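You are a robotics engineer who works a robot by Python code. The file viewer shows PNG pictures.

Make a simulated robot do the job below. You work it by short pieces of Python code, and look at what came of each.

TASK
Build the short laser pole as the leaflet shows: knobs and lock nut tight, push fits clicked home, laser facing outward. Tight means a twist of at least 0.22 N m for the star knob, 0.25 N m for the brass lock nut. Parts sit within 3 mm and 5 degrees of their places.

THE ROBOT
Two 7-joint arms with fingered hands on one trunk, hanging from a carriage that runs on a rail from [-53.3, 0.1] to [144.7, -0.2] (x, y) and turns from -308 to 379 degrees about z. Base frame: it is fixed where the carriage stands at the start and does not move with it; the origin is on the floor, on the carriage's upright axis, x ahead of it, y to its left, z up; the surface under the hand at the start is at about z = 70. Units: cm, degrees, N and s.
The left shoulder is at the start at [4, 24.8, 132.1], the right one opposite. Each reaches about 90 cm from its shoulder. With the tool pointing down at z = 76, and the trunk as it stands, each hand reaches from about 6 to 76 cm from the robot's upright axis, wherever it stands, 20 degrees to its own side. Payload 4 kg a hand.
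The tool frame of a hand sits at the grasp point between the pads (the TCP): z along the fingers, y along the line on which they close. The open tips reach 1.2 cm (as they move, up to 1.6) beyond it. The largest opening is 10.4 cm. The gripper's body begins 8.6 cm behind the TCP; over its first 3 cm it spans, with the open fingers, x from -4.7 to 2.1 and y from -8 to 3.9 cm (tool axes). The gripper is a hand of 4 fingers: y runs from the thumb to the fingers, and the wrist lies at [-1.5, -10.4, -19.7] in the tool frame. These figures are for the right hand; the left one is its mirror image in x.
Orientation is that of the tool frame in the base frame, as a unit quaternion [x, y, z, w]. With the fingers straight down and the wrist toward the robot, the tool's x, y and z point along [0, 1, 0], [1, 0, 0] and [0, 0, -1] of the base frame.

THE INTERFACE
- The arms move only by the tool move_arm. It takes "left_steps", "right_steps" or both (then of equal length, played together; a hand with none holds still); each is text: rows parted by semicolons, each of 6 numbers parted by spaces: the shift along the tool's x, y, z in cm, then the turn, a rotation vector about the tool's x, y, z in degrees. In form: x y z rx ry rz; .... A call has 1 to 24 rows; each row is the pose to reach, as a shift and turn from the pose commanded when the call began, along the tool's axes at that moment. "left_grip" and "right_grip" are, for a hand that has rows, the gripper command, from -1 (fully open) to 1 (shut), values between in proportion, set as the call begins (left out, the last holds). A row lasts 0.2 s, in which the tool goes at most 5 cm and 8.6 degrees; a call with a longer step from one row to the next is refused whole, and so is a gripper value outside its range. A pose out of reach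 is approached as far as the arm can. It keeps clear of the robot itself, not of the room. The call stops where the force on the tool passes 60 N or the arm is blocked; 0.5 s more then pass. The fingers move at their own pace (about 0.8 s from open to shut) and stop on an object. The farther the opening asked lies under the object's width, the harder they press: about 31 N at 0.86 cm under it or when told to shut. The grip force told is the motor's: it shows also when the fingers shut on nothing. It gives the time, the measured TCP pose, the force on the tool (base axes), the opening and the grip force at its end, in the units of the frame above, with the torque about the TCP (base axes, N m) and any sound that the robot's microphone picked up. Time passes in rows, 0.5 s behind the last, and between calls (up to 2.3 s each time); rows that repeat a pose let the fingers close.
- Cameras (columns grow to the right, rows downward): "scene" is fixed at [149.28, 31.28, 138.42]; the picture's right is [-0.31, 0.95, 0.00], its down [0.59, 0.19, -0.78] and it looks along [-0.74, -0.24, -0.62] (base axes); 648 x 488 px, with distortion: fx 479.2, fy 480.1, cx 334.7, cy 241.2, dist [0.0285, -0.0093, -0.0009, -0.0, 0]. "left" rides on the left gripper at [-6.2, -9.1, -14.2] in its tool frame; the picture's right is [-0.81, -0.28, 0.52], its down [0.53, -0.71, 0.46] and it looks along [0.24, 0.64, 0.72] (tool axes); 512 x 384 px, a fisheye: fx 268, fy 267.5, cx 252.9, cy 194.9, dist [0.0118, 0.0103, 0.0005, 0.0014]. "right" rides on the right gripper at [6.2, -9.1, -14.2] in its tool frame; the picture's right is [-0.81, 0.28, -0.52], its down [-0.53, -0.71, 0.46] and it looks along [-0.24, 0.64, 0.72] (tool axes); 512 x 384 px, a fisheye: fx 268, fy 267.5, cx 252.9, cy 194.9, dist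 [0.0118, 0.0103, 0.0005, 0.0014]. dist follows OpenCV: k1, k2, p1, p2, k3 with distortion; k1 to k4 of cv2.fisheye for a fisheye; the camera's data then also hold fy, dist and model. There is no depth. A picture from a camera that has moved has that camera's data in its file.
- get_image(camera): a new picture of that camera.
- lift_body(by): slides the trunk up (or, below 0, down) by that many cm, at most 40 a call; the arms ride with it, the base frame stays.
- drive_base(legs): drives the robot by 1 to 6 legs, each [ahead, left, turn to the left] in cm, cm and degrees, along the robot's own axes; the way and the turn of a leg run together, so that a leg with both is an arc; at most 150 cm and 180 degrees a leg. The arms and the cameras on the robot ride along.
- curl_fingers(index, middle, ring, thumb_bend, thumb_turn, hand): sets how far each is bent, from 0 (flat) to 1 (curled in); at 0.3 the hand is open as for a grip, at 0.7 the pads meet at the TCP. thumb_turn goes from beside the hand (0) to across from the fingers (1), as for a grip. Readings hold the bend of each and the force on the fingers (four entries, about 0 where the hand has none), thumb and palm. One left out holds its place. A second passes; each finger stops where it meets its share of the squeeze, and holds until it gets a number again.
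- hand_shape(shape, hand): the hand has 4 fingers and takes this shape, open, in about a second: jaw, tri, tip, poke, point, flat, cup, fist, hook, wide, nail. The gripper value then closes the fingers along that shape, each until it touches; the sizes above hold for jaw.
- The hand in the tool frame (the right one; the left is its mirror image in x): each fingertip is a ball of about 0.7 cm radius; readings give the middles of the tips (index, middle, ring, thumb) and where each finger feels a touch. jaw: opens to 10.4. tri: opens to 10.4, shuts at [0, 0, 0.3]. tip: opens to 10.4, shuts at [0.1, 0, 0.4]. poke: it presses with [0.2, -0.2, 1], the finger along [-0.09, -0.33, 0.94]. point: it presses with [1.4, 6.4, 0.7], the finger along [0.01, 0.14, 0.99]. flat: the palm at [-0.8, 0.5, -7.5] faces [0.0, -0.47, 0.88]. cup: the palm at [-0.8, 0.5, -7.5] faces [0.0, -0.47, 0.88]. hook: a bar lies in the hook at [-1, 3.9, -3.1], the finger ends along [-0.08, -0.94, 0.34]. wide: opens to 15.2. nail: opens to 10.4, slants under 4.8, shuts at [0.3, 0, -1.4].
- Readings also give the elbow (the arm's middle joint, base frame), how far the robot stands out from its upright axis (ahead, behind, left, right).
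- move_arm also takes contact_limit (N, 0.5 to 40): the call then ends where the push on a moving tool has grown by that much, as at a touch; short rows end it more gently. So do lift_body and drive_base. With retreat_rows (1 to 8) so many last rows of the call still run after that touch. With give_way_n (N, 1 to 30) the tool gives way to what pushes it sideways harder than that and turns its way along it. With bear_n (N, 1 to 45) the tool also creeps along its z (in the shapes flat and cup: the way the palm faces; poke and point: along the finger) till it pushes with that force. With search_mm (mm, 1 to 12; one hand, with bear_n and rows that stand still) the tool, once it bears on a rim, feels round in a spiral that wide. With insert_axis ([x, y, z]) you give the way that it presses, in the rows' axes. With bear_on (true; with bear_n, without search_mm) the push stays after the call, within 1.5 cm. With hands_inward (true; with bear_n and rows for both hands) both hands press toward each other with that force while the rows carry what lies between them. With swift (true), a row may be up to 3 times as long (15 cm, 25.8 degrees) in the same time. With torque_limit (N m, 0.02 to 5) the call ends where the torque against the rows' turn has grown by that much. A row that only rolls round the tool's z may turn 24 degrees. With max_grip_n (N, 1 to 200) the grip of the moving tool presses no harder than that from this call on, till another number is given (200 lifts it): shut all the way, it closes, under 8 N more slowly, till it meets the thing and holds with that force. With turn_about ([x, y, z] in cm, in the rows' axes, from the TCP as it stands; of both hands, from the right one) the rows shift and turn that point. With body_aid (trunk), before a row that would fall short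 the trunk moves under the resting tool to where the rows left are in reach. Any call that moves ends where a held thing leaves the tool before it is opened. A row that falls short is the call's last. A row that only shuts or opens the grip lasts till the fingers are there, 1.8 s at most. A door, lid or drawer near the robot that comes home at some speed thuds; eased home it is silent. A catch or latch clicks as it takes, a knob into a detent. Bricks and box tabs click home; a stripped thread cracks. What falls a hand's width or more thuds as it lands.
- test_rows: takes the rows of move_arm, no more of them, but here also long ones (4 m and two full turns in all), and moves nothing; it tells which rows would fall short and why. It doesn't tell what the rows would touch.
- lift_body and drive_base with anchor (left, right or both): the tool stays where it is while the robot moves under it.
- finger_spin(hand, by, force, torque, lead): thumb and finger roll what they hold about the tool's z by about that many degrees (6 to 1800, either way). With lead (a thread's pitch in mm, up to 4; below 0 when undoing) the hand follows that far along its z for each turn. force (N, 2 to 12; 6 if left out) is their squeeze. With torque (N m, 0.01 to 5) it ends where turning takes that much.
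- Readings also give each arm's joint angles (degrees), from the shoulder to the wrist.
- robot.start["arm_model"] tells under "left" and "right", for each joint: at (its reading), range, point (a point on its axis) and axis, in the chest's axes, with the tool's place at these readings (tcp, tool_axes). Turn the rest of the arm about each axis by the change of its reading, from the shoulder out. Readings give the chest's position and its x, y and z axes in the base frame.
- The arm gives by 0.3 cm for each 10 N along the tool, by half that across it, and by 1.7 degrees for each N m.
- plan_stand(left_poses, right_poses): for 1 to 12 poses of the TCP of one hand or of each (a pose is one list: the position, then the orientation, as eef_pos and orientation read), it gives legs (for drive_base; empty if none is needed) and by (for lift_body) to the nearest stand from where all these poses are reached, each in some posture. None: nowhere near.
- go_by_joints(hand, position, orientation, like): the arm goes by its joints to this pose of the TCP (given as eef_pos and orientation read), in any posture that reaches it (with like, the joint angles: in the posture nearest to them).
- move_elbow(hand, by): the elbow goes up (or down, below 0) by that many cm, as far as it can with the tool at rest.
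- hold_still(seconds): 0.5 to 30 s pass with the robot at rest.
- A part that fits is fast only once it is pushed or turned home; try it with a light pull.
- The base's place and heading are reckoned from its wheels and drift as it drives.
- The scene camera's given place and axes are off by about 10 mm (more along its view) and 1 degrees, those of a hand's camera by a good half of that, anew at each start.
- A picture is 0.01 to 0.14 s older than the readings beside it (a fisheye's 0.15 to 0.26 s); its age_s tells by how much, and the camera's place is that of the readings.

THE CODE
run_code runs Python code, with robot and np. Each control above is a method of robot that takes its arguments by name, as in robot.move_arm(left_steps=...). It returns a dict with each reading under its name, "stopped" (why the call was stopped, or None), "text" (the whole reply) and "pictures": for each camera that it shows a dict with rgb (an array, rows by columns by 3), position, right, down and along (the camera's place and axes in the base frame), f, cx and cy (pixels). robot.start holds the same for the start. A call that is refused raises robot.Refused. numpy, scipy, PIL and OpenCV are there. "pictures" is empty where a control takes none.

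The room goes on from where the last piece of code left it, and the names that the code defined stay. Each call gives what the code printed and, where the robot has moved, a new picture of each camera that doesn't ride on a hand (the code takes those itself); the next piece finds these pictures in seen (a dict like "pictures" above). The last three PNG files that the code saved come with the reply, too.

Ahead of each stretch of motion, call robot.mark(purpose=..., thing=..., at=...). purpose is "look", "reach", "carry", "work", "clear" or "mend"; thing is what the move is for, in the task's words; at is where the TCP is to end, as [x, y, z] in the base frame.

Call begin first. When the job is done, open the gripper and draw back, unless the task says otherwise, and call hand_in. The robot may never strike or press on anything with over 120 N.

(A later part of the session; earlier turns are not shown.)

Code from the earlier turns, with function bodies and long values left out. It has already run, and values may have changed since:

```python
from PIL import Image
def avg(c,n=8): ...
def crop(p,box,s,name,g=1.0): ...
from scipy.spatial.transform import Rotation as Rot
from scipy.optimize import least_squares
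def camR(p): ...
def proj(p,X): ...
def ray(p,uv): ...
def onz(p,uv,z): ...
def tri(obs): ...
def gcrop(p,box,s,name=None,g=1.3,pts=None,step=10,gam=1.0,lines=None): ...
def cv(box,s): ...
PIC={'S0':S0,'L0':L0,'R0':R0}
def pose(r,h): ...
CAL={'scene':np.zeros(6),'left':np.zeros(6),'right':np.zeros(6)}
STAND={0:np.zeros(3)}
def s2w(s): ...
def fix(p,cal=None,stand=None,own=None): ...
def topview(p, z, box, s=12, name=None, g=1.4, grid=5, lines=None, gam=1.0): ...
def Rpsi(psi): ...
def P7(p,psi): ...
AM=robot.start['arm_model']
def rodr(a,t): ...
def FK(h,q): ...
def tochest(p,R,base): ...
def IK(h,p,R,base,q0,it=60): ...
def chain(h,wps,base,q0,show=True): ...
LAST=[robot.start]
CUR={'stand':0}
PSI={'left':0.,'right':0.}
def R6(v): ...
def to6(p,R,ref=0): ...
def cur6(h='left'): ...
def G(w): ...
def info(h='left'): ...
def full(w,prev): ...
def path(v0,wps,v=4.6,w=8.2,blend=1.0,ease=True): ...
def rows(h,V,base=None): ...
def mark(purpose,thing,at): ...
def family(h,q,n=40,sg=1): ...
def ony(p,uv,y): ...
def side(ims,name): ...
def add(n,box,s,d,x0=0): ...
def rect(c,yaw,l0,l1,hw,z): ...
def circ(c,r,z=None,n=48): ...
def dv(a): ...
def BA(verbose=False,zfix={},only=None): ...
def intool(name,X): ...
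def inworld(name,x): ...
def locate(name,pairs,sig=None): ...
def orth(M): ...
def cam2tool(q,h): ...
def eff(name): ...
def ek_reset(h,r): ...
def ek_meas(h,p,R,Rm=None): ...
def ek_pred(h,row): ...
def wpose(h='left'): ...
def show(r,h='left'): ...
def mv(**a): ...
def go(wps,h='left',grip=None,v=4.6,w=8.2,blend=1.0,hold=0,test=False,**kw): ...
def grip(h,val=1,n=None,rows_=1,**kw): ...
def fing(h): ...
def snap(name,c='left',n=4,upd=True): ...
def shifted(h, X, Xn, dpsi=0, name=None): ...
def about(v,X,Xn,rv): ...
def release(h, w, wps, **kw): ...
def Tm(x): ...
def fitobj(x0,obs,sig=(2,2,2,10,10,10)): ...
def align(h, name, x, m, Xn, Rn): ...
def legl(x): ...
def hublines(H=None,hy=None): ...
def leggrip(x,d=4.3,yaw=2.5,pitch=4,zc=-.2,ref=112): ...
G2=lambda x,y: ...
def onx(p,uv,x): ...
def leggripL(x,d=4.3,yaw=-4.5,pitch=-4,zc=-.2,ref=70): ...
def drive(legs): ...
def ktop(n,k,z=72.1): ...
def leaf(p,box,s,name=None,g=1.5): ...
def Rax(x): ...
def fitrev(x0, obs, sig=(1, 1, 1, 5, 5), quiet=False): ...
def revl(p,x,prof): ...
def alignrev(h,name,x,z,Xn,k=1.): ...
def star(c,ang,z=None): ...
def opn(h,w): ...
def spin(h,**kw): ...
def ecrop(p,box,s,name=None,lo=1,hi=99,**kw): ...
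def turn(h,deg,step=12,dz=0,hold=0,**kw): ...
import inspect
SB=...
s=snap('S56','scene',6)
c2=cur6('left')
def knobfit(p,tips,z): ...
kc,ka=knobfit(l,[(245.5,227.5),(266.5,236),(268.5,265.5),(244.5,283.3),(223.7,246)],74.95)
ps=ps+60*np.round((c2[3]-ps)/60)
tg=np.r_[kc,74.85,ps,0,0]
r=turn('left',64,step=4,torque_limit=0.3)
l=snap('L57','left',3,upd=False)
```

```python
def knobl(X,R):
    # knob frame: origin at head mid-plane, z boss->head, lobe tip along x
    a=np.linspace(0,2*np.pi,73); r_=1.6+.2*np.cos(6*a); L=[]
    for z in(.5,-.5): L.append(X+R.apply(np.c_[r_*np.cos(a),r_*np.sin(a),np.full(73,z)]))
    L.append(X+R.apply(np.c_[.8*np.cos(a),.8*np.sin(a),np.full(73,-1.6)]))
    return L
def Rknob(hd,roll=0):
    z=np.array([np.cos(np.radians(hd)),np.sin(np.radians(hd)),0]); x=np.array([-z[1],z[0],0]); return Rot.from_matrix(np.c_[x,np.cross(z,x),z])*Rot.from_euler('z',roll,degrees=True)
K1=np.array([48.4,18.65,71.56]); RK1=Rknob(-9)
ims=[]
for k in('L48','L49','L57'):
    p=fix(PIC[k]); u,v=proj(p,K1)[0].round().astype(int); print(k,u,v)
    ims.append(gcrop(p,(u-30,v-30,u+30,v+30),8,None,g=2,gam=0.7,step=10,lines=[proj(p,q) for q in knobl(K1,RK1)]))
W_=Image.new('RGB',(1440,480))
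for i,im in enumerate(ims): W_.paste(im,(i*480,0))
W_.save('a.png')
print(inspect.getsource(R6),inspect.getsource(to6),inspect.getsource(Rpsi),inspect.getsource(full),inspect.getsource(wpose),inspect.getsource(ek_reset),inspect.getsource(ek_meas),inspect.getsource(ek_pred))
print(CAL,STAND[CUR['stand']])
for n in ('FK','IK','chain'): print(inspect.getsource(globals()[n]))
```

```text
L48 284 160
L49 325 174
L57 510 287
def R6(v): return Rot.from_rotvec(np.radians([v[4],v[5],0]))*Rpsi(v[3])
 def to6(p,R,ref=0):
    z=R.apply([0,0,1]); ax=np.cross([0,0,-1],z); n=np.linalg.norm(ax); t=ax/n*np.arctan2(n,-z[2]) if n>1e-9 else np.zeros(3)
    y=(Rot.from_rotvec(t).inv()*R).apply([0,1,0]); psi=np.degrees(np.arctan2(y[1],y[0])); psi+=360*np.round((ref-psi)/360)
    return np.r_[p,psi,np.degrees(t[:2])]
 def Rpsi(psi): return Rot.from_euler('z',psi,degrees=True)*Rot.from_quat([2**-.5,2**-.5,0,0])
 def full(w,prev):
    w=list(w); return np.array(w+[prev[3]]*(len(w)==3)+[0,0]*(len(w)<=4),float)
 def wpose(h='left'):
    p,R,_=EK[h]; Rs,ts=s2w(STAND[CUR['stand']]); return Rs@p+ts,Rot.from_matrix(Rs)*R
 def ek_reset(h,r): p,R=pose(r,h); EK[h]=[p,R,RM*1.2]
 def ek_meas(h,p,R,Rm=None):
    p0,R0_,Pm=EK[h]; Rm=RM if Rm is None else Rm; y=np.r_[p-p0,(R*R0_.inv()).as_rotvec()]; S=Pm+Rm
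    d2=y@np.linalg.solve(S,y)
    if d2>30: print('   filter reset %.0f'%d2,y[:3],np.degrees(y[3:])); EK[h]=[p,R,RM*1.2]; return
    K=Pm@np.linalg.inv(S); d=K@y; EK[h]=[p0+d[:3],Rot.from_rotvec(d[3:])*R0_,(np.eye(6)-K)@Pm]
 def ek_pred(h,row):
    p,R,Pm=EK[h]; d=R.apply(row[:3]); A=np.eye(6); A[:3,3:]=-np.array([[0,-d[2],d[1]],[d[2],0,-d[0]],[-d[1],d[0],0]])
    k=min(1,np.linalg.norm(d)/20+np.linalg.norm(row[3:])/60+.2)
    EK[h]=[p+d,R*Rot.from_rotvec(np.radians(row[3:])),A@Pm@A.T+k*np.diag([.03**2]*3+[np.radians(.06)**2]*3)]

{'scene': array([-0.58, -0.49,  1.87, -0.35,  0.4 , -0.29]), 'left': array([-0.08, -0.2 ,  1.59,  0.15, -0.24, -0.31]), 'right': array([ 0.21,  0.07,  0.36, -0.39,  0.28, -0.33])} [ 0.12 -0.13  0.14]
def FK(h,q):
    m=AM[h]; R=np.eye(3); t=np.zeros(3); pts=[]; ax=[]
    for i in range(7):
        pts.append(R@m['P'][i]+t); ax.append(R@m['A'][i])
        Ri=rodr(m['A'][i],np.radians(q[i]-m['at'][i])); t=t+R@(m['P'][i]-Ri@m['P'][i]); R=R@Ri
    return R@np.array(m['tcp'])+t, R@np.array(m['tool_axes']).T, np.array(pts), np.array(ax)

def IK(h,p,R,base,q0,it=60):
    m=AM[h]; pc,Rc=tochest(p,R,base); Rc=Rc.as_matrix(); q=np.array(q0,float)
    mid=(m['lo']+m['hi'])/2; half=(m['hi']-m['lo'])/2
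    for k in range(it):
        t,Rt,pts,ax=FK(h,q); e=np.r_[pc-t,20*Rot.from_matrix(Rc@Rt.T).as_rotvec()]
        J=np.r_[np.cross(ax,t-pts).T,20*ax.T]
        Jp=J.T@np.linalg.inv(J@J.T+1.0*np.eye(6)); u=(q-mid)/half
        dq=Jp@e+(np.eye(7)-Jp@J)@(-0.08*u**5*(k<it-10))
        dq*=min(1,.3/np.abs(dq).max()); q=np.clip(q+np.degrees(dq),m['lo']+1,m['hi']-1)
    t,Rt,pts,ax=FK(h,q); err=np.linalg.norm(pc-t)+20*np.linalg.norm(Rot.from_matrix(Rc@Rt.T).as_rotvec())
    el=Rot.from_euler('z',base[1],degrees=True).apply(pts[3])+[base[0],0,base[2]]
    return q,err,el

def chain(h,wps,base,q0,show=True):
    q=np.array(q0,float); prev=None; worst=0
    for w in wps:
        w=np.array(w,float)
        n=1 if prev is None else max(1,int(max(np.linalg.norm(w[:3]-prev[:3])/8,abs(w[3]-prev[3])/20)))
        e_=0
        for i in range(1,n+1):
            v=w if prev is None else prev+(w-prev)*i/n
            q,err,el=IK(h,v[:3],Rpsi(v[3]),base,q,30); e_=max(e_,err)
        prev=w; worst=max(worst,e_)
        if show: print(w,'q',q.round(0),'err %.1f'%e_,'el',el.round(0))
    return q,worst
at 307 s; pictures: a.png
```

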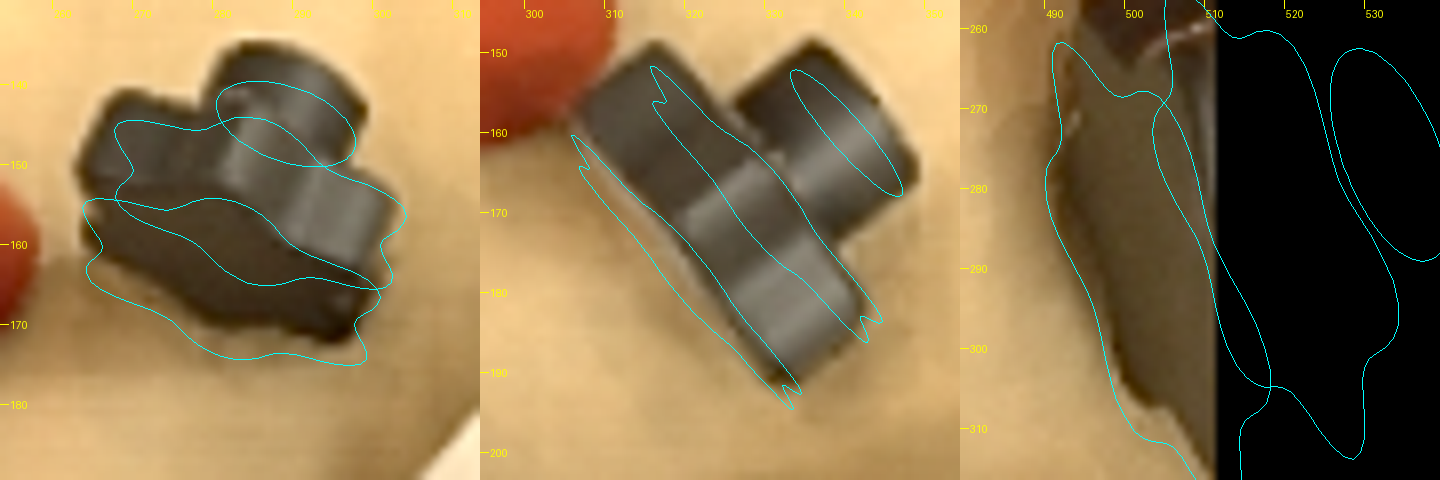

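```python
def armq(h,V,q0=None,show_=True):
    r=LAST[0]; base=[r['chest position'][0],r['robot x, y, heading'][2],r['chest position'][2]]
    q=np.array(q0 if q0 is not None else r[h+'_joint angles'],float)
    for i,v in enumerate(V):
        q,err,el=IK(h,v[:3],R6(v),base,q,25)
        if show_ and (i%3==0 or i==len(V)-1 or err>.5): print(v.round(0),'q',q.round(0),'err %.1f'%err,'el',el.round(0))
    return q
print(AM['left']['lo'],AM['left']['hi'],AM['right']['lo'],AM['right']['hi'])
H=np.array([85,22,79.])
WL=[[61,10.2,80,-80,0,0],[55,17,81,-50,0,0],[50.5,20,80,-22,0,0],[47.8,18.7,76,-9,0,0],[47.8,18.7,72,-9,0,0],[48,19.5,80,-9,0,0],[62,23,83,-5,0,-15],[80,22,81,0,0,-42],np.r_[H,0,0,-45]]
go(WL,'left',test=True); armq('left',path(cur6('left'),WL))
WR=[np.r_[H+[6,0,6],60,0,45],np.r_[H,60,0,45],[80,22,82,60,0,25],[67.6,19.8,80,100,0,0],[67.6,19.8,74.8,100,0,0],[67.6,19.8,74.8,40,0,0]]
go(WR,'right',test=True); armq('right',path(cur6('right'),WR));
```

```text
[ -66.  -23. -147.    2. -164. -115. -172.] [170. 147. 147. 144. 164. 115. 172.] [ -66.  -23. -147.    2. -164. -115. -172.] [170. 147. 147. 144. 164. 115. 172.]
21 rows: every row is in reach
[ 61.  10.  77. -84.   0.   0.] q [  29.   51.  -94.  119.   66.  -73. -103.] err 0.0 el [ 30.  16. 112.]
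[ 57.  15.  81. -60.   0.   0.] q [ 25.  65. -82. 123.  77. -64. -98.] err 0.0 el [ 25.  13. 118.]
[ 53.  18.  81. -37.   0.   0.] q [ 19.  75. -74. 120.  88. -50. -96.] err 0.0 el [ 22.  10. 122.]
[ 49.  19.  77. -13.   0.   0.] q [  8.  79. -70. 114. 101. -32. -97.] err 0.0 el [ 21.   8. 123.]
[53. 21. 81. -8.  0. -6.] q [  6.  80. -64. 120. 104. -30. -92.] err 0.0 el [ 21.   8. 124.]
[ 66.  23.  83.  -4.   0. -21.] q [  2.  64. -58. 117. 108. -30. -92.] err 0.0 el [ 25.   8. 116.]
[ 79.  22.  81.  -0.   0. -40.] q [ -10.   37.  -46.  102.  113.  -40. -108.] err 0.0 el [ 35.   2. 105.]
[ 85.  22.  79.   0.   0. -45.] q [ -13.   22.  -41.   92.  108.  -47. -113.] err 0.0 el [ 42.   0. 102.]
28 rows: right hand would fall short: row 22, 23, 24 (row 22: the arm would meet the robot's body; short by 0.0 cm and 16.0 degrees; no clear posture reaches the last pose from here; it does with the tool turned by [23.0, 19.0, 0.0] degrees about the base axes; with body_aid the robot looks for a place from which the rows are in reach)
[108.  29.  82. 127.   0.   2.] q [-24.  81. -32. 122.  20. -14.  34.] err 0.0 el [134.   2. 125.]
[103.  27.  83. 106.   0.  15.] q [-42.  71. -18. 127.  -3. -19.  68.] err 0.0 el [132.  -3. 122.]
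[98. 25. 84. 86.  0. 29.] q [-45.  61. -19. 131.  -8. -26.  86.] err 0.0 el [130.  -7. 118.]
[92. 23. 85. 65.  0. 42.] q [-42.  55. -26. 134.  -6. -35. 102.] err 0.0 el [128.  -9. 116.]
[82. 22. 81. 60.  0. 35.] q [-30.  32. -44. 126. -21. -54.  99.] err 0.0 el [118.  -9. 106.]
[76. 21. 81. 73.  0. 17.] q [-21.  20. -60. 120. -38. -72.  86.] err 0.0 el [111.  -6. 102.]
[69. 20. 80. 94.  0.  4.] q [-14.  11. -69. 109. -41. -75.  68.] err 0.0 el [106.  -3. 100.]
[68. 20. 75. 84.  0.  0.] q [-14.   2. -68.  92. -49. -76.  79.] err 0.0 el [100.  -4. 100.]
[68. 20. 75. 60.  0.  0.] q [-18.  -8. -64.  84. -56. -87.  97.] err 0.0 el [ 95.  -5. 101.]
[68. 20. 75. 40.  0.  0.] q [-18. -15. -59.  77. -58. -95. 111.] err 0.0 el [ 91.  -4. 103.]
at 307 s; pictures: scene
```

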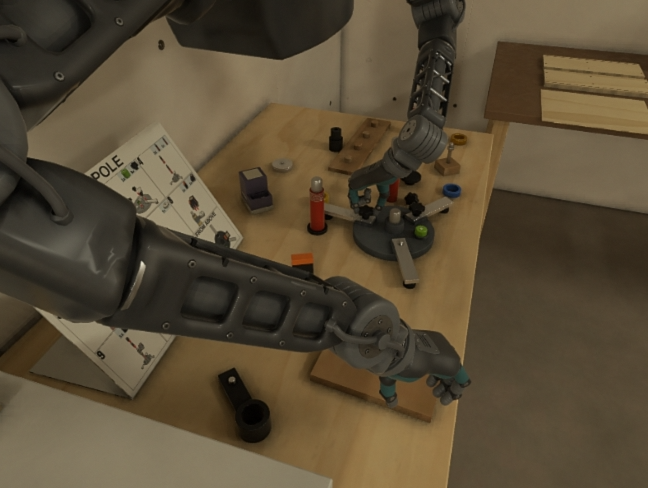

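```python
c0=cur6('left'); mark('clear','star knob',c0)
r=opn('left',4.4)
mark('mend','fallen star knob',[47.7,18.7,71.9])
W=[np.r_[c0[:2],79.5,c0[3],0,0],[55.5,17,81,-50,0,0],[50.5,20,80,-22,0,0],[47.7,18.8,75.8,-9,0,0]]
r=go(W,'left',hold=2)
l=snap('L58','left',4); s=snap('S58','scene',4); print(cur6('left'))
u,v=proj(l,K1)[0].round().astype(int)
gcrop(l,(u-45,v-45,u+45,v+45),11,'b.png',g=2.0,gam=0.7,step=5,lines=[proj(l,q) for q in knobl(K1,RK1)])
gcrop(l,(0,0,512,384),2,'a.png',g=1.2,step=50)
```

```text
t 308.2 stop: None | est [ 60.96  10.23  74.74 -87.47   0.11   0.  ] meas [ 60.95  10.23  74.74 -87.68   0.11   0.  ] F [-0.16, 0.04, 0.09] T [0.02, -0.02, 0.0] w 4.38 gf 0.0
t 311.2 stop: None | est [47.78 18.77 75.79 -9.03  0.08  0.01] meas [47.9  18.72 75.76 -9.03  0.25  0.06] F [0.03, 0.19, 0.25] T [0.02, -0.01, 0.0] w 4.4 gf 0.0
[47.81 18.82 75.83 -9.06  0.13  0.04]
at 311 s; pictures: scene, b.png, a.png
```

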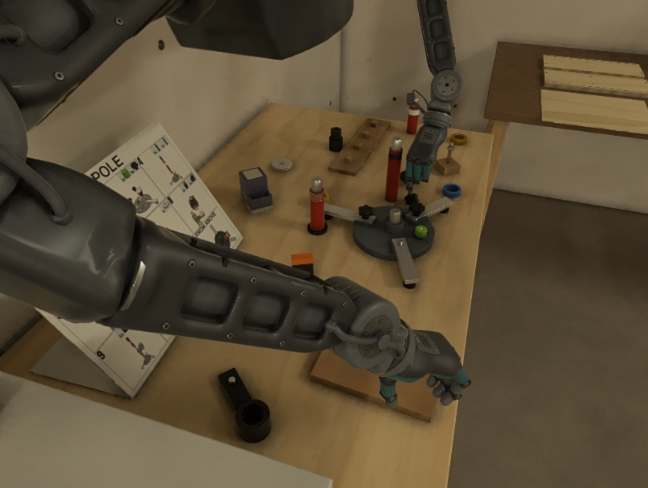

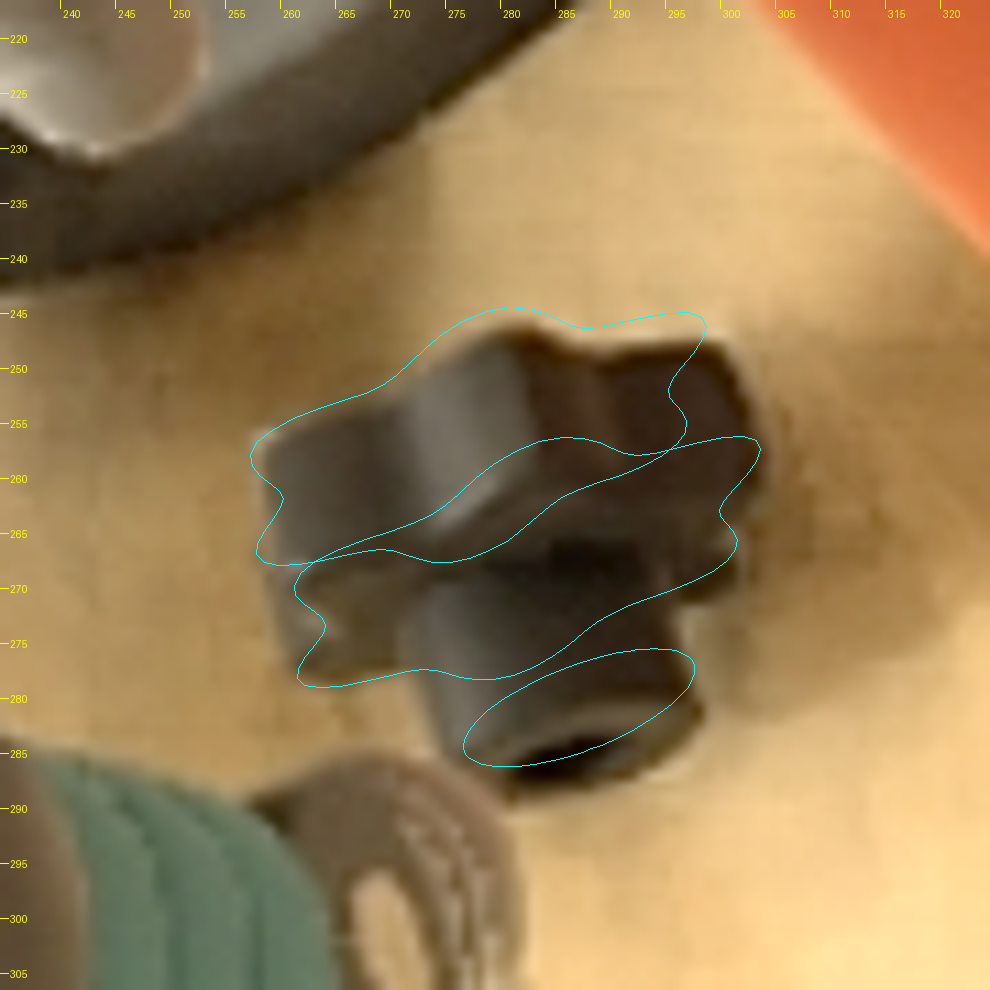

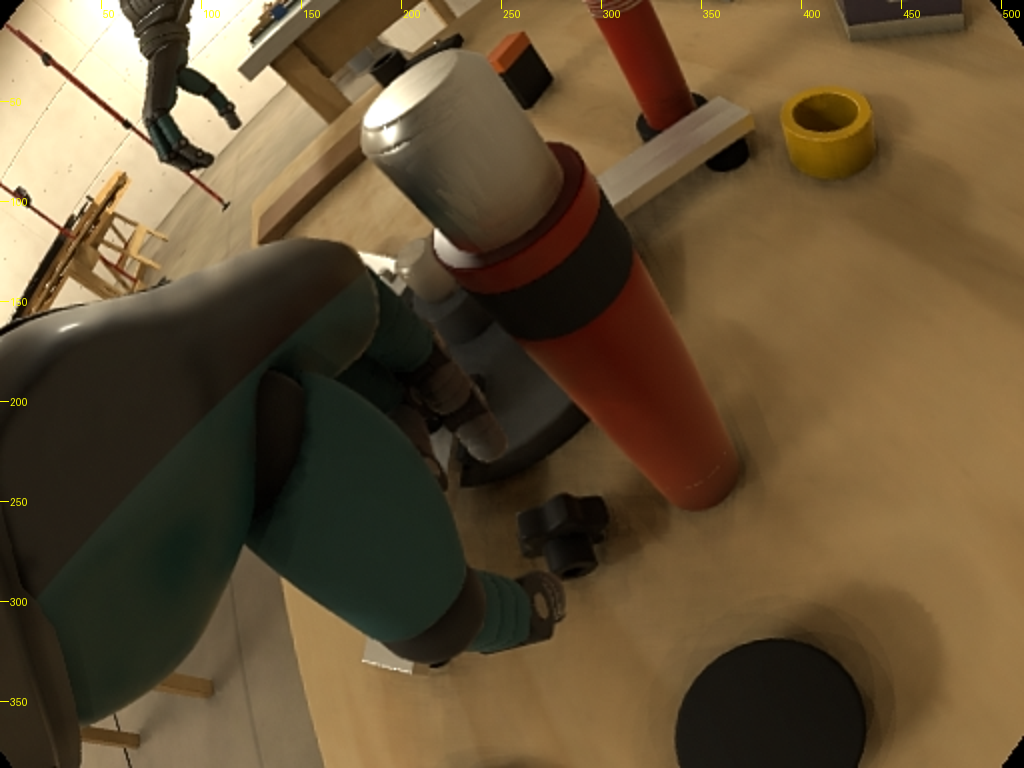

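```python
B_=onz(l,np.array([(286.3,284.3)]),71.56); print(B_)
tg=np.r_[B_[:2]+1.12*dv(-11)[:2],71.9,-11,0,0]; print(tg)
r=go([np.r_[tg[:2],73.8,tg[3:]],tg],'left',v=1.5,hold=1)
if not r['stopped']:
    grip('left',1,8)
l=snap('L59','left',4); print(cur6('left'))
gcrop(l,(205,205,305,305),10,'b.png',g=2.0,gam=0.7,step=5)
```

```text
[46.65 19.08 71.56]
[ 47.75  18.87  71.9  -11.     0.     0.  ]
t 312.5 stop: None | est [ 47.75  18.86  71.89 -11.01  -0.03  -0.08] meas [ 47.73  18.84  71.9  -11.05  -0.12  -0.4 ] F [0.2, -1.0, -0.1] T [-0.01, -0.02, -0.01] w 4.4 gf 0.1
t 314.4 stop: None | est [ 47.75  18.86  71.9  -11.01  -0.04  -0.14] meas [ 47.73  18.84  71.91 -11.05  -0.12  -0.4 ] F [-0.02, -0.02, 0.12] T [0.01, 0.02, -0.02] w 1.89 gf 7.8
   tips [[-0.02, 1.43, 0.49], [0.97, -0.31, -5.17], [2.45, -0.67, -6.15], [0.01, -1.86, 0.29]] ff [6.9, 0.0, 0.0, 0.1, 7.7, 0.0] touch [[-0.04, 1.02, 0.36], None, None, [0.02, -1.49, 0.22]]
[ 47.74  18.84  71.9  -11.02  -0.04  -0.16]
at 314 s; pictures: scene, b.png
```

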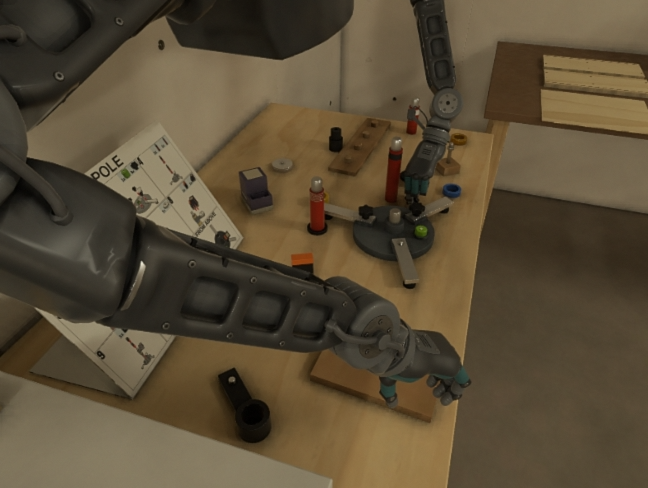

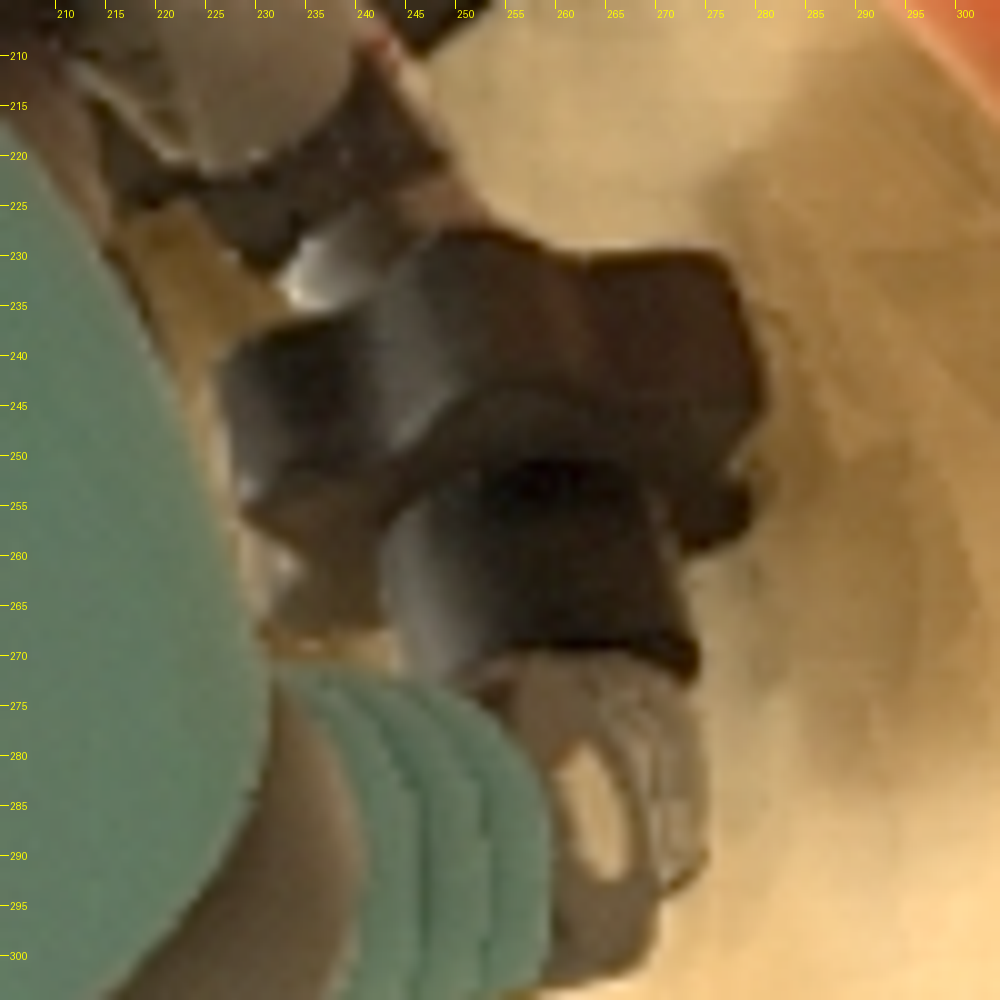

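```python
def resamp(V,n):
    V=np.array(V)
    if len(V)>=n: return V
    return np.r_[V,np.repeat(V[-1:],n-len(V),0)]
def go2(WL,WR,gl=None,gr=None,v=4.6,w=8.2,hold=0,test=False,delay=(0,0),vr=None,**kw):
    A_=path(cur6('left'),WL,v,w); B_=path(cur6('right'),WR,vr or v,w)
    A_=np.r_[np.repeat([cur6('left')],delay[0],0),A_]; B_=np.r_[np.repeat([cur6('right')],delay[1],0),B_]
    n=max(len(A_),len(B_))+hold; A_=resamp(A_,n); B_=resamp(B_,n)
    if test:
        idx=np.unique(np.linspace(0,n-1,min(24,n)).round().astype(int))
        t=robot.test_rows(left_steps=rows('left',A_[idx]),right_steps=rows('right',B_[idx]))['text']; print(n,'rows:',t.split('\n')[0]); return t
    for ix in np.array_split(np.arange(n),int(np.ceil(n/24))):
        a={'left_steps':rows('left',A_[ix]),'right_steps':rows('right',B_[ix])}
        if gl is not None: a['left_grip']=gl
        if gr is not None: a['right_grip']=gr
        r=mv(**a,**kw); PSI['left']=A_[ix[-1]][3]; PSI['right']=B_[ix[-1]][3]; show(r,'left'); show(r,'right')
        if r['stopped']: break
    return r
def shape(h,sh):
    r=robot.hand_shape(shape=sh,hand=h); ek_meas(h,*pose(r,h)); show(r,h); return r
HL=np.r_[H,0,0,-45]
Hk=H+R6(HL).apply([0,0.3,0.35]); zr=R6([0,0,0,60,0,45]).apply([0,0,1]); print(Hk,zr)
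HRh=np.r_[Hk-zr*(0.35+3.5),60,0,45]
c0=cur6('left')
WL=[np.r_[c0[:2],76,c0[3],0,0],[49,20.5,81,-9,0,0],[62,23.5,83,-5,0,-15],[80,22,81,0,0,-42],HL]
WR=[[99,25,86,75,0,35],HRh]
t=go2(WL,WR,test=True)
if 'every row' in t:
    mark('mend','fallen star knob',H)
    shape('right','tip')
    r=go2(WL,WR,gr=G(4.7),hold=2,delay=(0,3))
    rr=snap('R60','right',4); l=snap('L60','left',4); s=snap('S60','scene',4); print(cur6('left'),cur6('right'))
    gcrop(rr,(0,0,512,384),2,'a.png',g=1.2,step=50); gcrop(l,(0,0,512,384),2,'b.png',g=1.2,step=50)
```

```text
[85.46 22.   78.96] [-0.71 -0.   -0.71]
12 rows: every row is in reach
t 315.3 stop: None | est [109.    29.11  81.94 130.36   0.17  -0.17] meas [109.03  29.06  81.97 130.38   0.19  -0.18] F [-0.5, 1.0, -0.5] T [0.03, 0.01, 0.0] w 9.83 gf 0.1
t 318.9 stop: None | est [ 84.94  21.94  79.09  -0.06  -0.09 -45.12] meas [ 84.78  21.87  79.15  -0.12  -0.41 -45.33] F [-0.36, -0.28, -0.01] T [-0.01, -0.03, 0.01] w 2.02 gf 8.2
t 318.9 stop: None | est [88.16 22.09 81.74 59.87  0.06 45.06] meas [88.13 22.19 81.8  59.91 -0.   45.03] F [-0.22, -0.17, -0.05] T [0.0, 0.01, -0.02] w 4.52 gf 0.0
[ 84.95  21.93  79.11  -0.08  -0.13 -45.16] [88.15 22.12 81.76 59.84  0.07 45.05]
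at 319 s; pictures: scene, a.png, b.png
```

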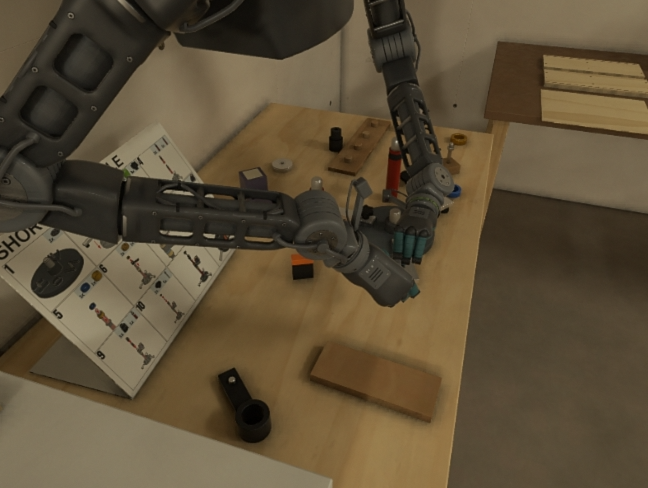

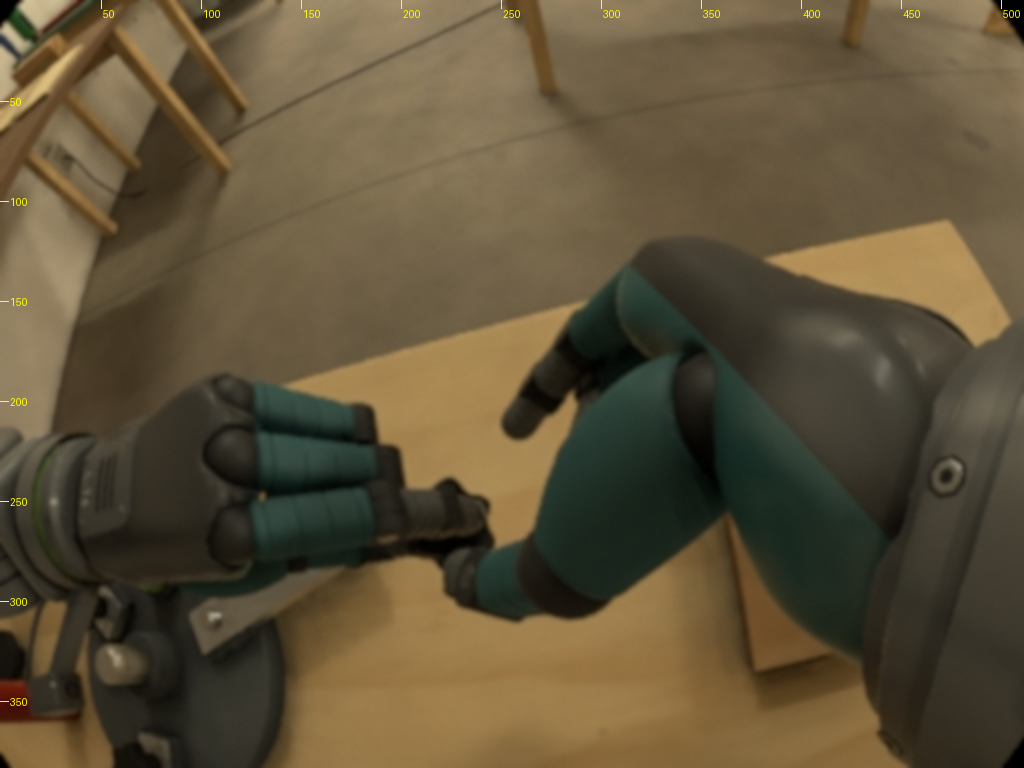

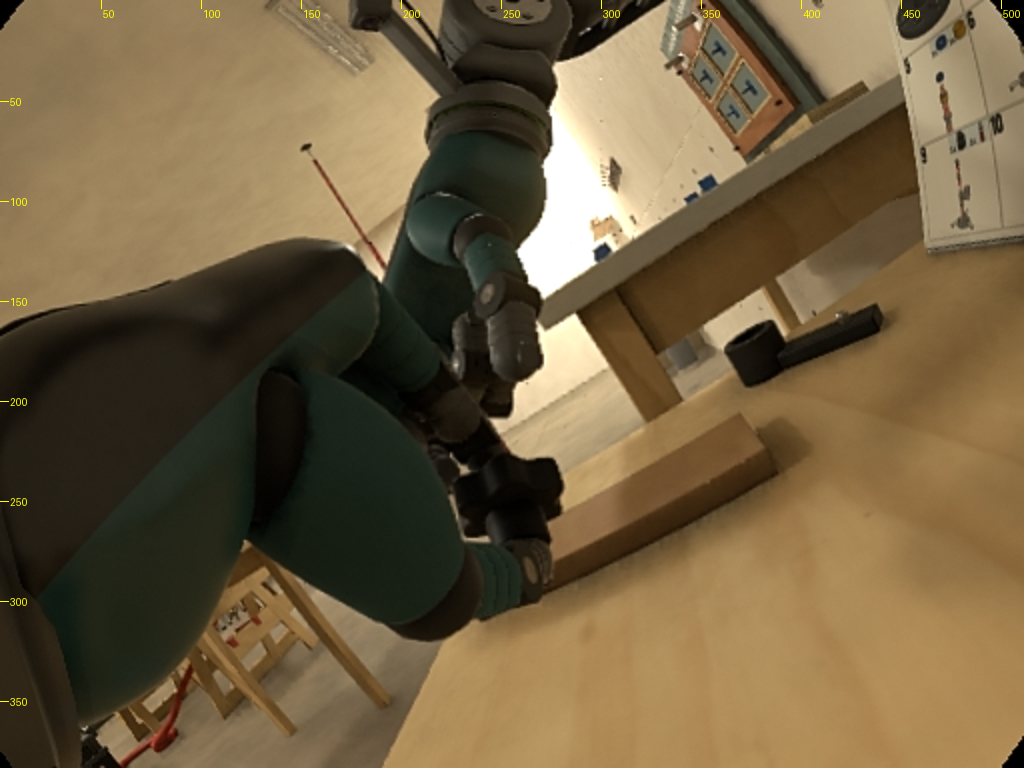

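```python
pl,Rl=wpose('left'); pr,Rr=wpose('right')
Xk=pl+Rl.apply([0,0.3,0.35]); Rk=Rl*Rot.from_matrix(np.c_[[1,0,0],[0,0,-1],[0,1,0]])
print('knob in right tool',Rr.inv().apply(Xk-pr))
tipsR=np.array(LAST[0]['right_fingertips']); tipsL=np.array(LAST[0]['left_fingertips']); print(tipsR,tipsL)
TW=np.r_[pr+Rr.apply(tipsR[[0,3]]),pl+Rl.apply(tipsL[[0,3]])]
gcrop(rr,(190,195,290,305),9,'a.png',g=2.2,gam=0.7,step=5,lines=[proj(rr,q) for q in knobl(Xk,Rk)],pts=proj(rr,TW))
gcrop(l,(195,165,305,295),8,'b.png',g=2.2,gam=0.7,step=5,lines=[proj(l,q) for q in knobl(Xk,Rk)],pts=proj(l,TW))
```

```text
knob in right tool [-0.06 -0.18  3.83]
[[-0.08  2.97  0.45]
 [-0.91 -0.35 -4.7 ]
 [-2.47 -0.79 -5.55]
 [ 0.   -3.07  0.37]] [[ 0.    1.52  0.34]
 [ 0.78 -0.16 -5.91]
 [ 2.48 -0.45 -6.6 ]
 [-0.1  -1.84  0.18]]
at 319 s; pictures: a.png, b.png
```

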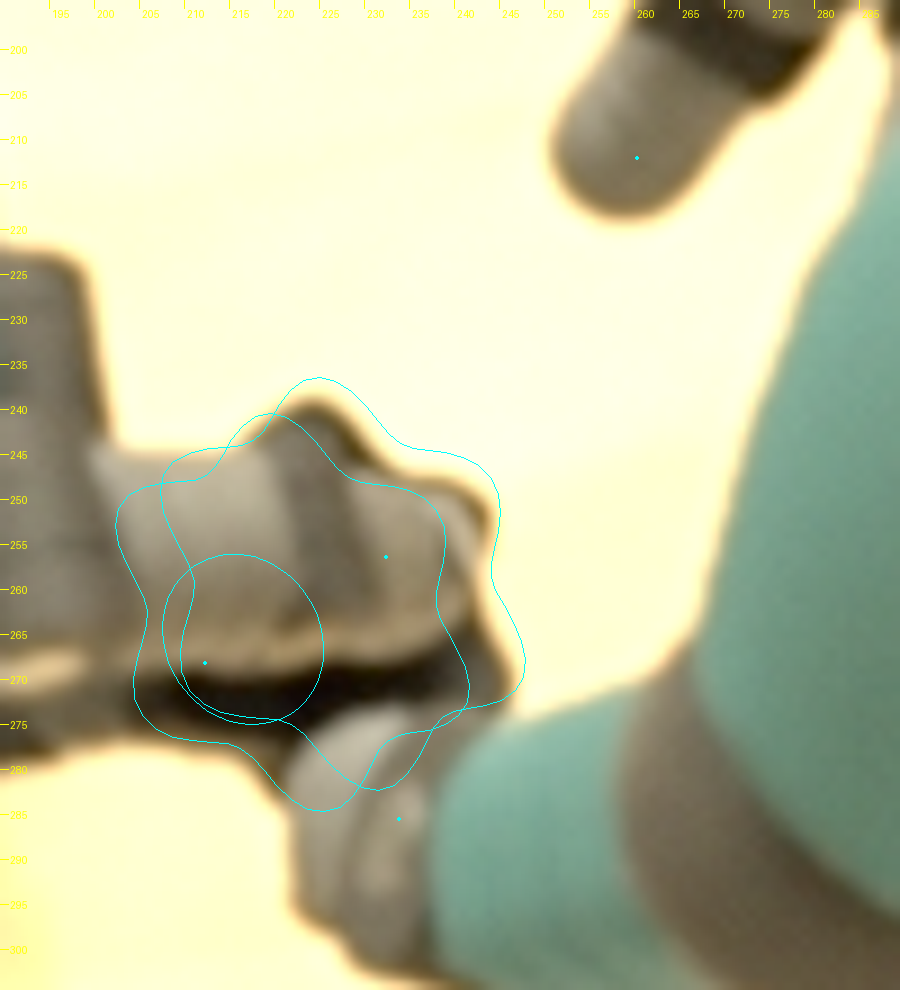

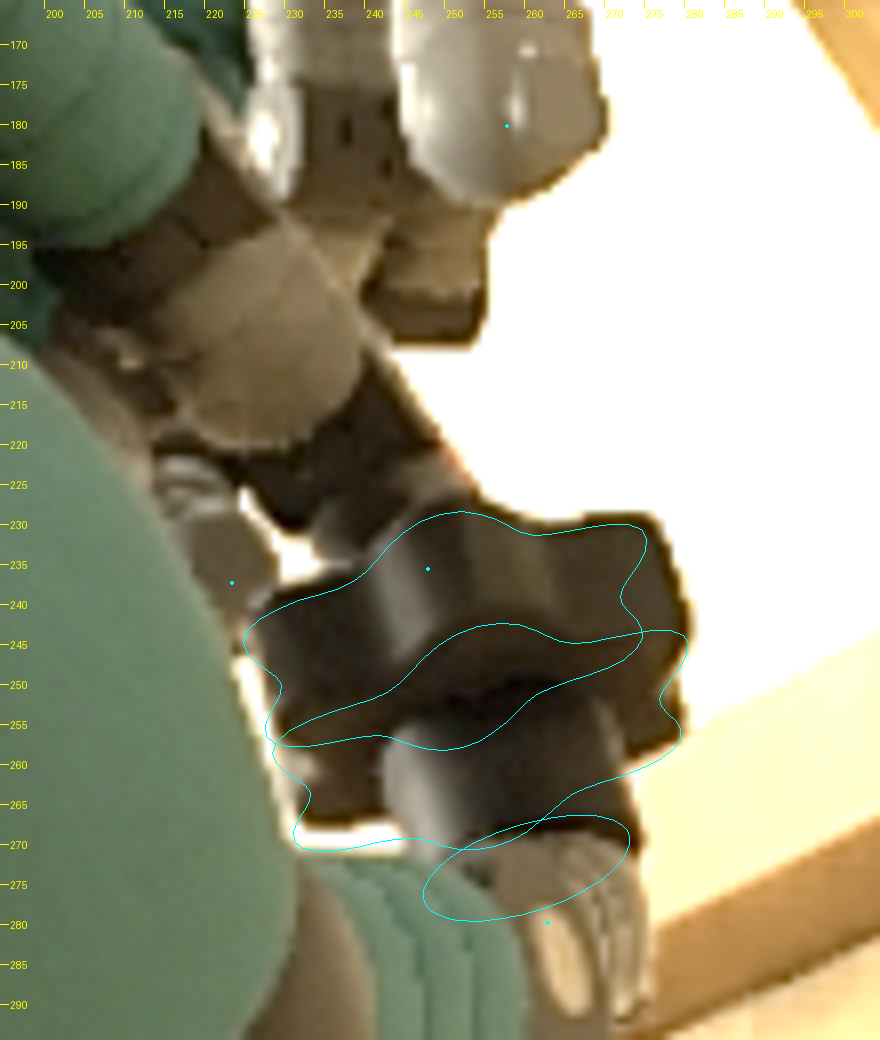

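```python
mark('mend','fallen star knob',Xk)
steps='0 -0.15 0.9 0 0 0; 0 -0.3 2.1 0 0 0; 0 -0.33 3.0 0 0 0; 0 -0.33 3.45 0 0 0; 0 -0.33 3.45 0 0 0'
print(robot.test_rows(right_steps=steps)['text'].split('\n')[0])
r=mv(right_steps=steps,contact_limit=5); show(r,'right')
if not r['stopped']:
    grip('right',1,10); show(LAST[0],'left'); fing('left')
rr=snap('R61','right',4); l=snap('L61','left',4)
gcrop(rr,(190,175,320,305),7,'a.png',g=1.8,gam=0.7,step=5)
gcrop(l,(195,175,325,305),7,'b.png',g=1.8,gam=0.7,step=5)
```

```text
every row is in reach
t 320.7 stop: None | est [85.6  21.77 79.44 59.92  0.02 45.04] meas [85.61 21.6  79.46 60.03  0.06 45.01] F [-0.8, 0.7, 0.2] T [-0.02, -0.01, 0.01] w 4.52 gf 0.1
t 322.4 stop: None | est [85.6  21.74 79.44 59.95  0.01 45.04] meas [85.63 21.64 79.44 60.03  0.06 45.01] F [0.07, 0.63, 0.06] T [0.05, -0.02, -0.01] w 2.61 gf 10.4
   tips [[0.01, 1.96, 0.44], [-0.95, -0.24, -5.26], [-2.51, -0.71, -6.1], [0.02, -2.05, 0.35]] ff [11.3, 0.1, 0.0, 0.0, 9.9, 0.1] touch [[-0.02, 1.65, 0.38], None, None, [0.02, -1.56, 0.12]]
t 322.4 stop: None | est [ 84.95  21.93  79.11  -0.08  -0.13 -45.16] meas [ 84.75  21.83  79.17  -0.29  -0.48 -45.33] F [-0.36, -0.8, 0.15] T [0.0, -0.03, 0.01] w 1.87 gf 8.1
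   tips [[-0.04, 1.37, 0.43], [0.78, -0.16, -5.91], [2.48, -0.45, -6.6], [-0.1, -1.76, 0.28]] ff [7.6, 0.0, 0.0, 0.0, 8.5, 0.0] touch [[-0.16, 0.96, 0.38], None, None, [-0.11, -1.45, 0.23]]
at 322 s; pictures: scene, a.png, b.png
```

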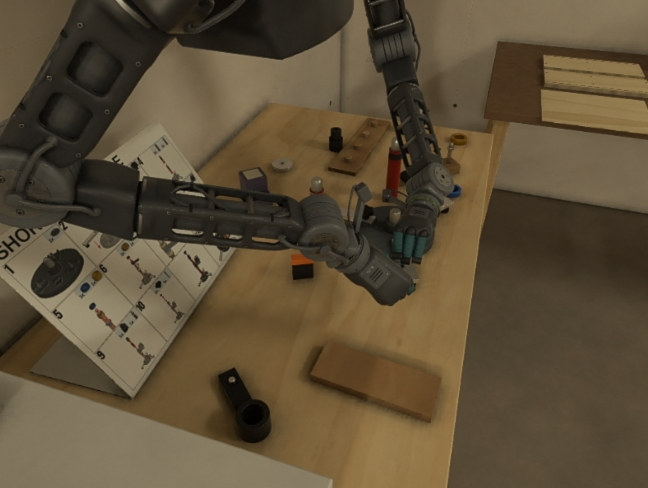

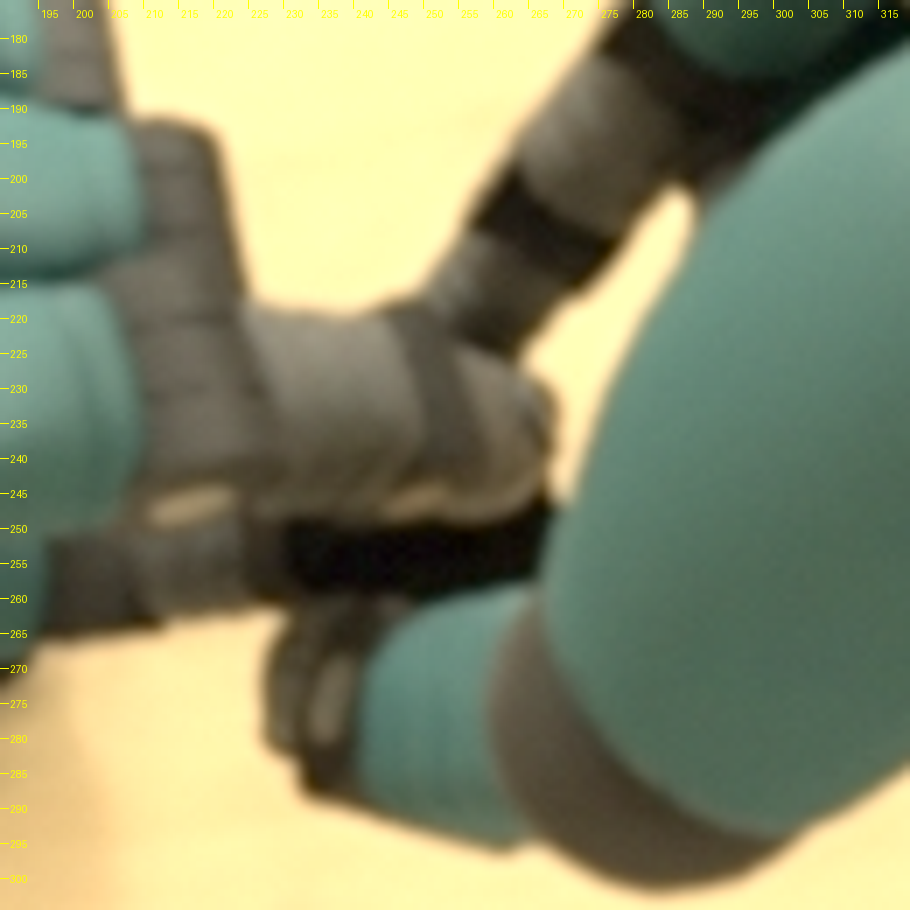

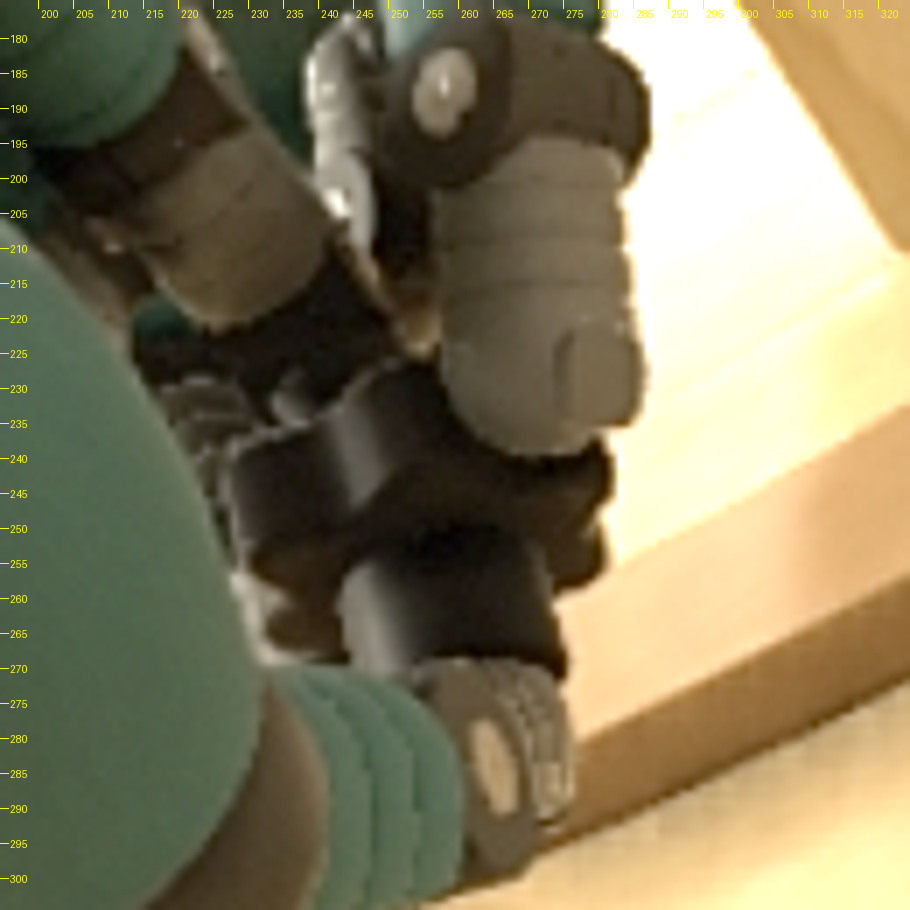

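```python
pl,Rl=wpose('left'); pr,Rr=wpose('right')
Xk=pl+Rl.apply([-0.08,0.35,0.35]); Rk=Rl*Rot.from_matrix(np.c_[[1,0,0],[0,0,-1],[0,1,0]])
tipsR=np.array(LAST[0]['right_fingertips']); TW=pr+Rr.apply(tipsR[[0,3]])
print(Rk.inv().apply(TW-Xk), proj(l,TW))
for dz in(0,.3,.6):
    X=Xk+Rk.apply([-2.05*np.cos(np.radians(30)),2.05*np.sin(np.radians(30)),dz]); print(dz,proj(l,X))
gcrop(l,(215,195,305,285),10,'b.png',g=1.8,gam=0.7,step=5,lines=[proj(l,q) for q in knobl(Xk,Rk)],pts=proj(l,TW))
```

```text
[[ 1.62 -0.85 -0.1 ]
 [-1.85  1.16 -0.01]] [[241.23 266.19]
 [269.99 228.64]]
0 [[269.88 230.07]]
0.3 [[268.31 226.03]]
0.6 [[266.77 222.06]]
at 322 s; pictures: b.png
```

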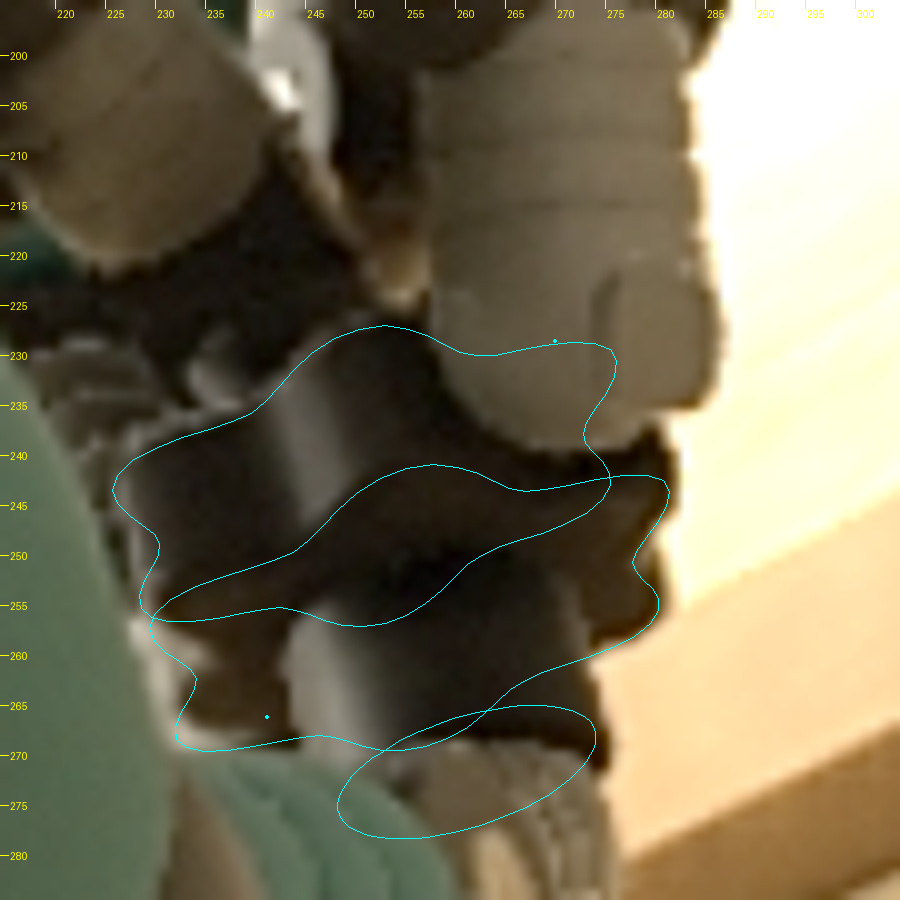

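```python
SA=np.array([67.61,19.78,73.72])
mark('mend','fallen star knob',[67.6,19.8,78])
r=opn('left',3.1); show(r,'right'); fing('right')
c0=cur6('left'); zl=R6(c0).apply([0,0,1])
WL=[np.r_[c0[:3]-zl*6,c0[3:]],[66,20,93,22,0,-18],[47.4,13.5,92,56,0,0]]
WR=[[78,21,81.5,82,0,22],[67.6,19.8,80.5,103,0,0],[67.6,19.8,78.2,103,0,0]]
t=go2(WL,WR,test=True,delay=(0,4))
if 'every row' in t and r['right_grip_width']>2.3:
    r=go2(WL,WR,hold=2,delay=(0,4))
    rr=snap('R62','right',4); s=snap('S62','scene',6); c1=cur6('right'); print(c1)
    gcrop(rr,(195,195,305,305),9,'b.png',g=1.6,gam=0.7,step=5,lines=[proj(rr,star([c1[0],c1[1],c1[2]+.15],c1[3]+30))],pts=proj(rr,np.array([SA,SA-[0,0,.87]])))
    gcrop(s,(377,205,427,255),18,'a.png',g=1.6,gam=0.8,pts=proj(s,np.array([SA,SA-[0,0,.87],c1[:3]-[0,0,1.98]])),step=5)
```

```text
t 323.6 stop: None | est [ 84.91  21.91  79.13  -0.1   -0.2  -45.2 ] meas [ 84.76  21.88  79.15  -0.12  -0.41 -45.33] F [-0.28, -0.6, 0.02] T [-0.01, 0.0, -0.02] w 3.04 gf 0.0
t 323.6 stop: None | est [85.6  21.75 79.44 59.95  0.02 45.03] meas [85.63 21.61 79.44 60.03  0.06 45.01] F [0.33, 0.76, -0.02] T [0.01, 0.03, 0.0] w 2.65 gf 10.3
   tips [[0.01, 1.96, 0.44], [-0.83, -0.22, -5.78], [-2.51, -0.46, -6.55], [0.04, -2.21, 0.32]] ff [10.3, 0.0, 0.0, 0.0, 10.3, 0.0] touch [[0.03, 1.52, 0.41], None, None, [0.0, -1.61, 0.15]]
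13 rows: left hand would fall short: row 7, 8, 9, 10, 11, 12, 13 (row 7: joint 3, 4 at its end (1 is at the shoulder); short by 0.8 cm and 2.0 degrees; the last pose is in reach with the trunk moved by 5.0 cm; with body_aid the robot looks for a place from which the rows are in reach)
at 324 s; pictures: scene
```

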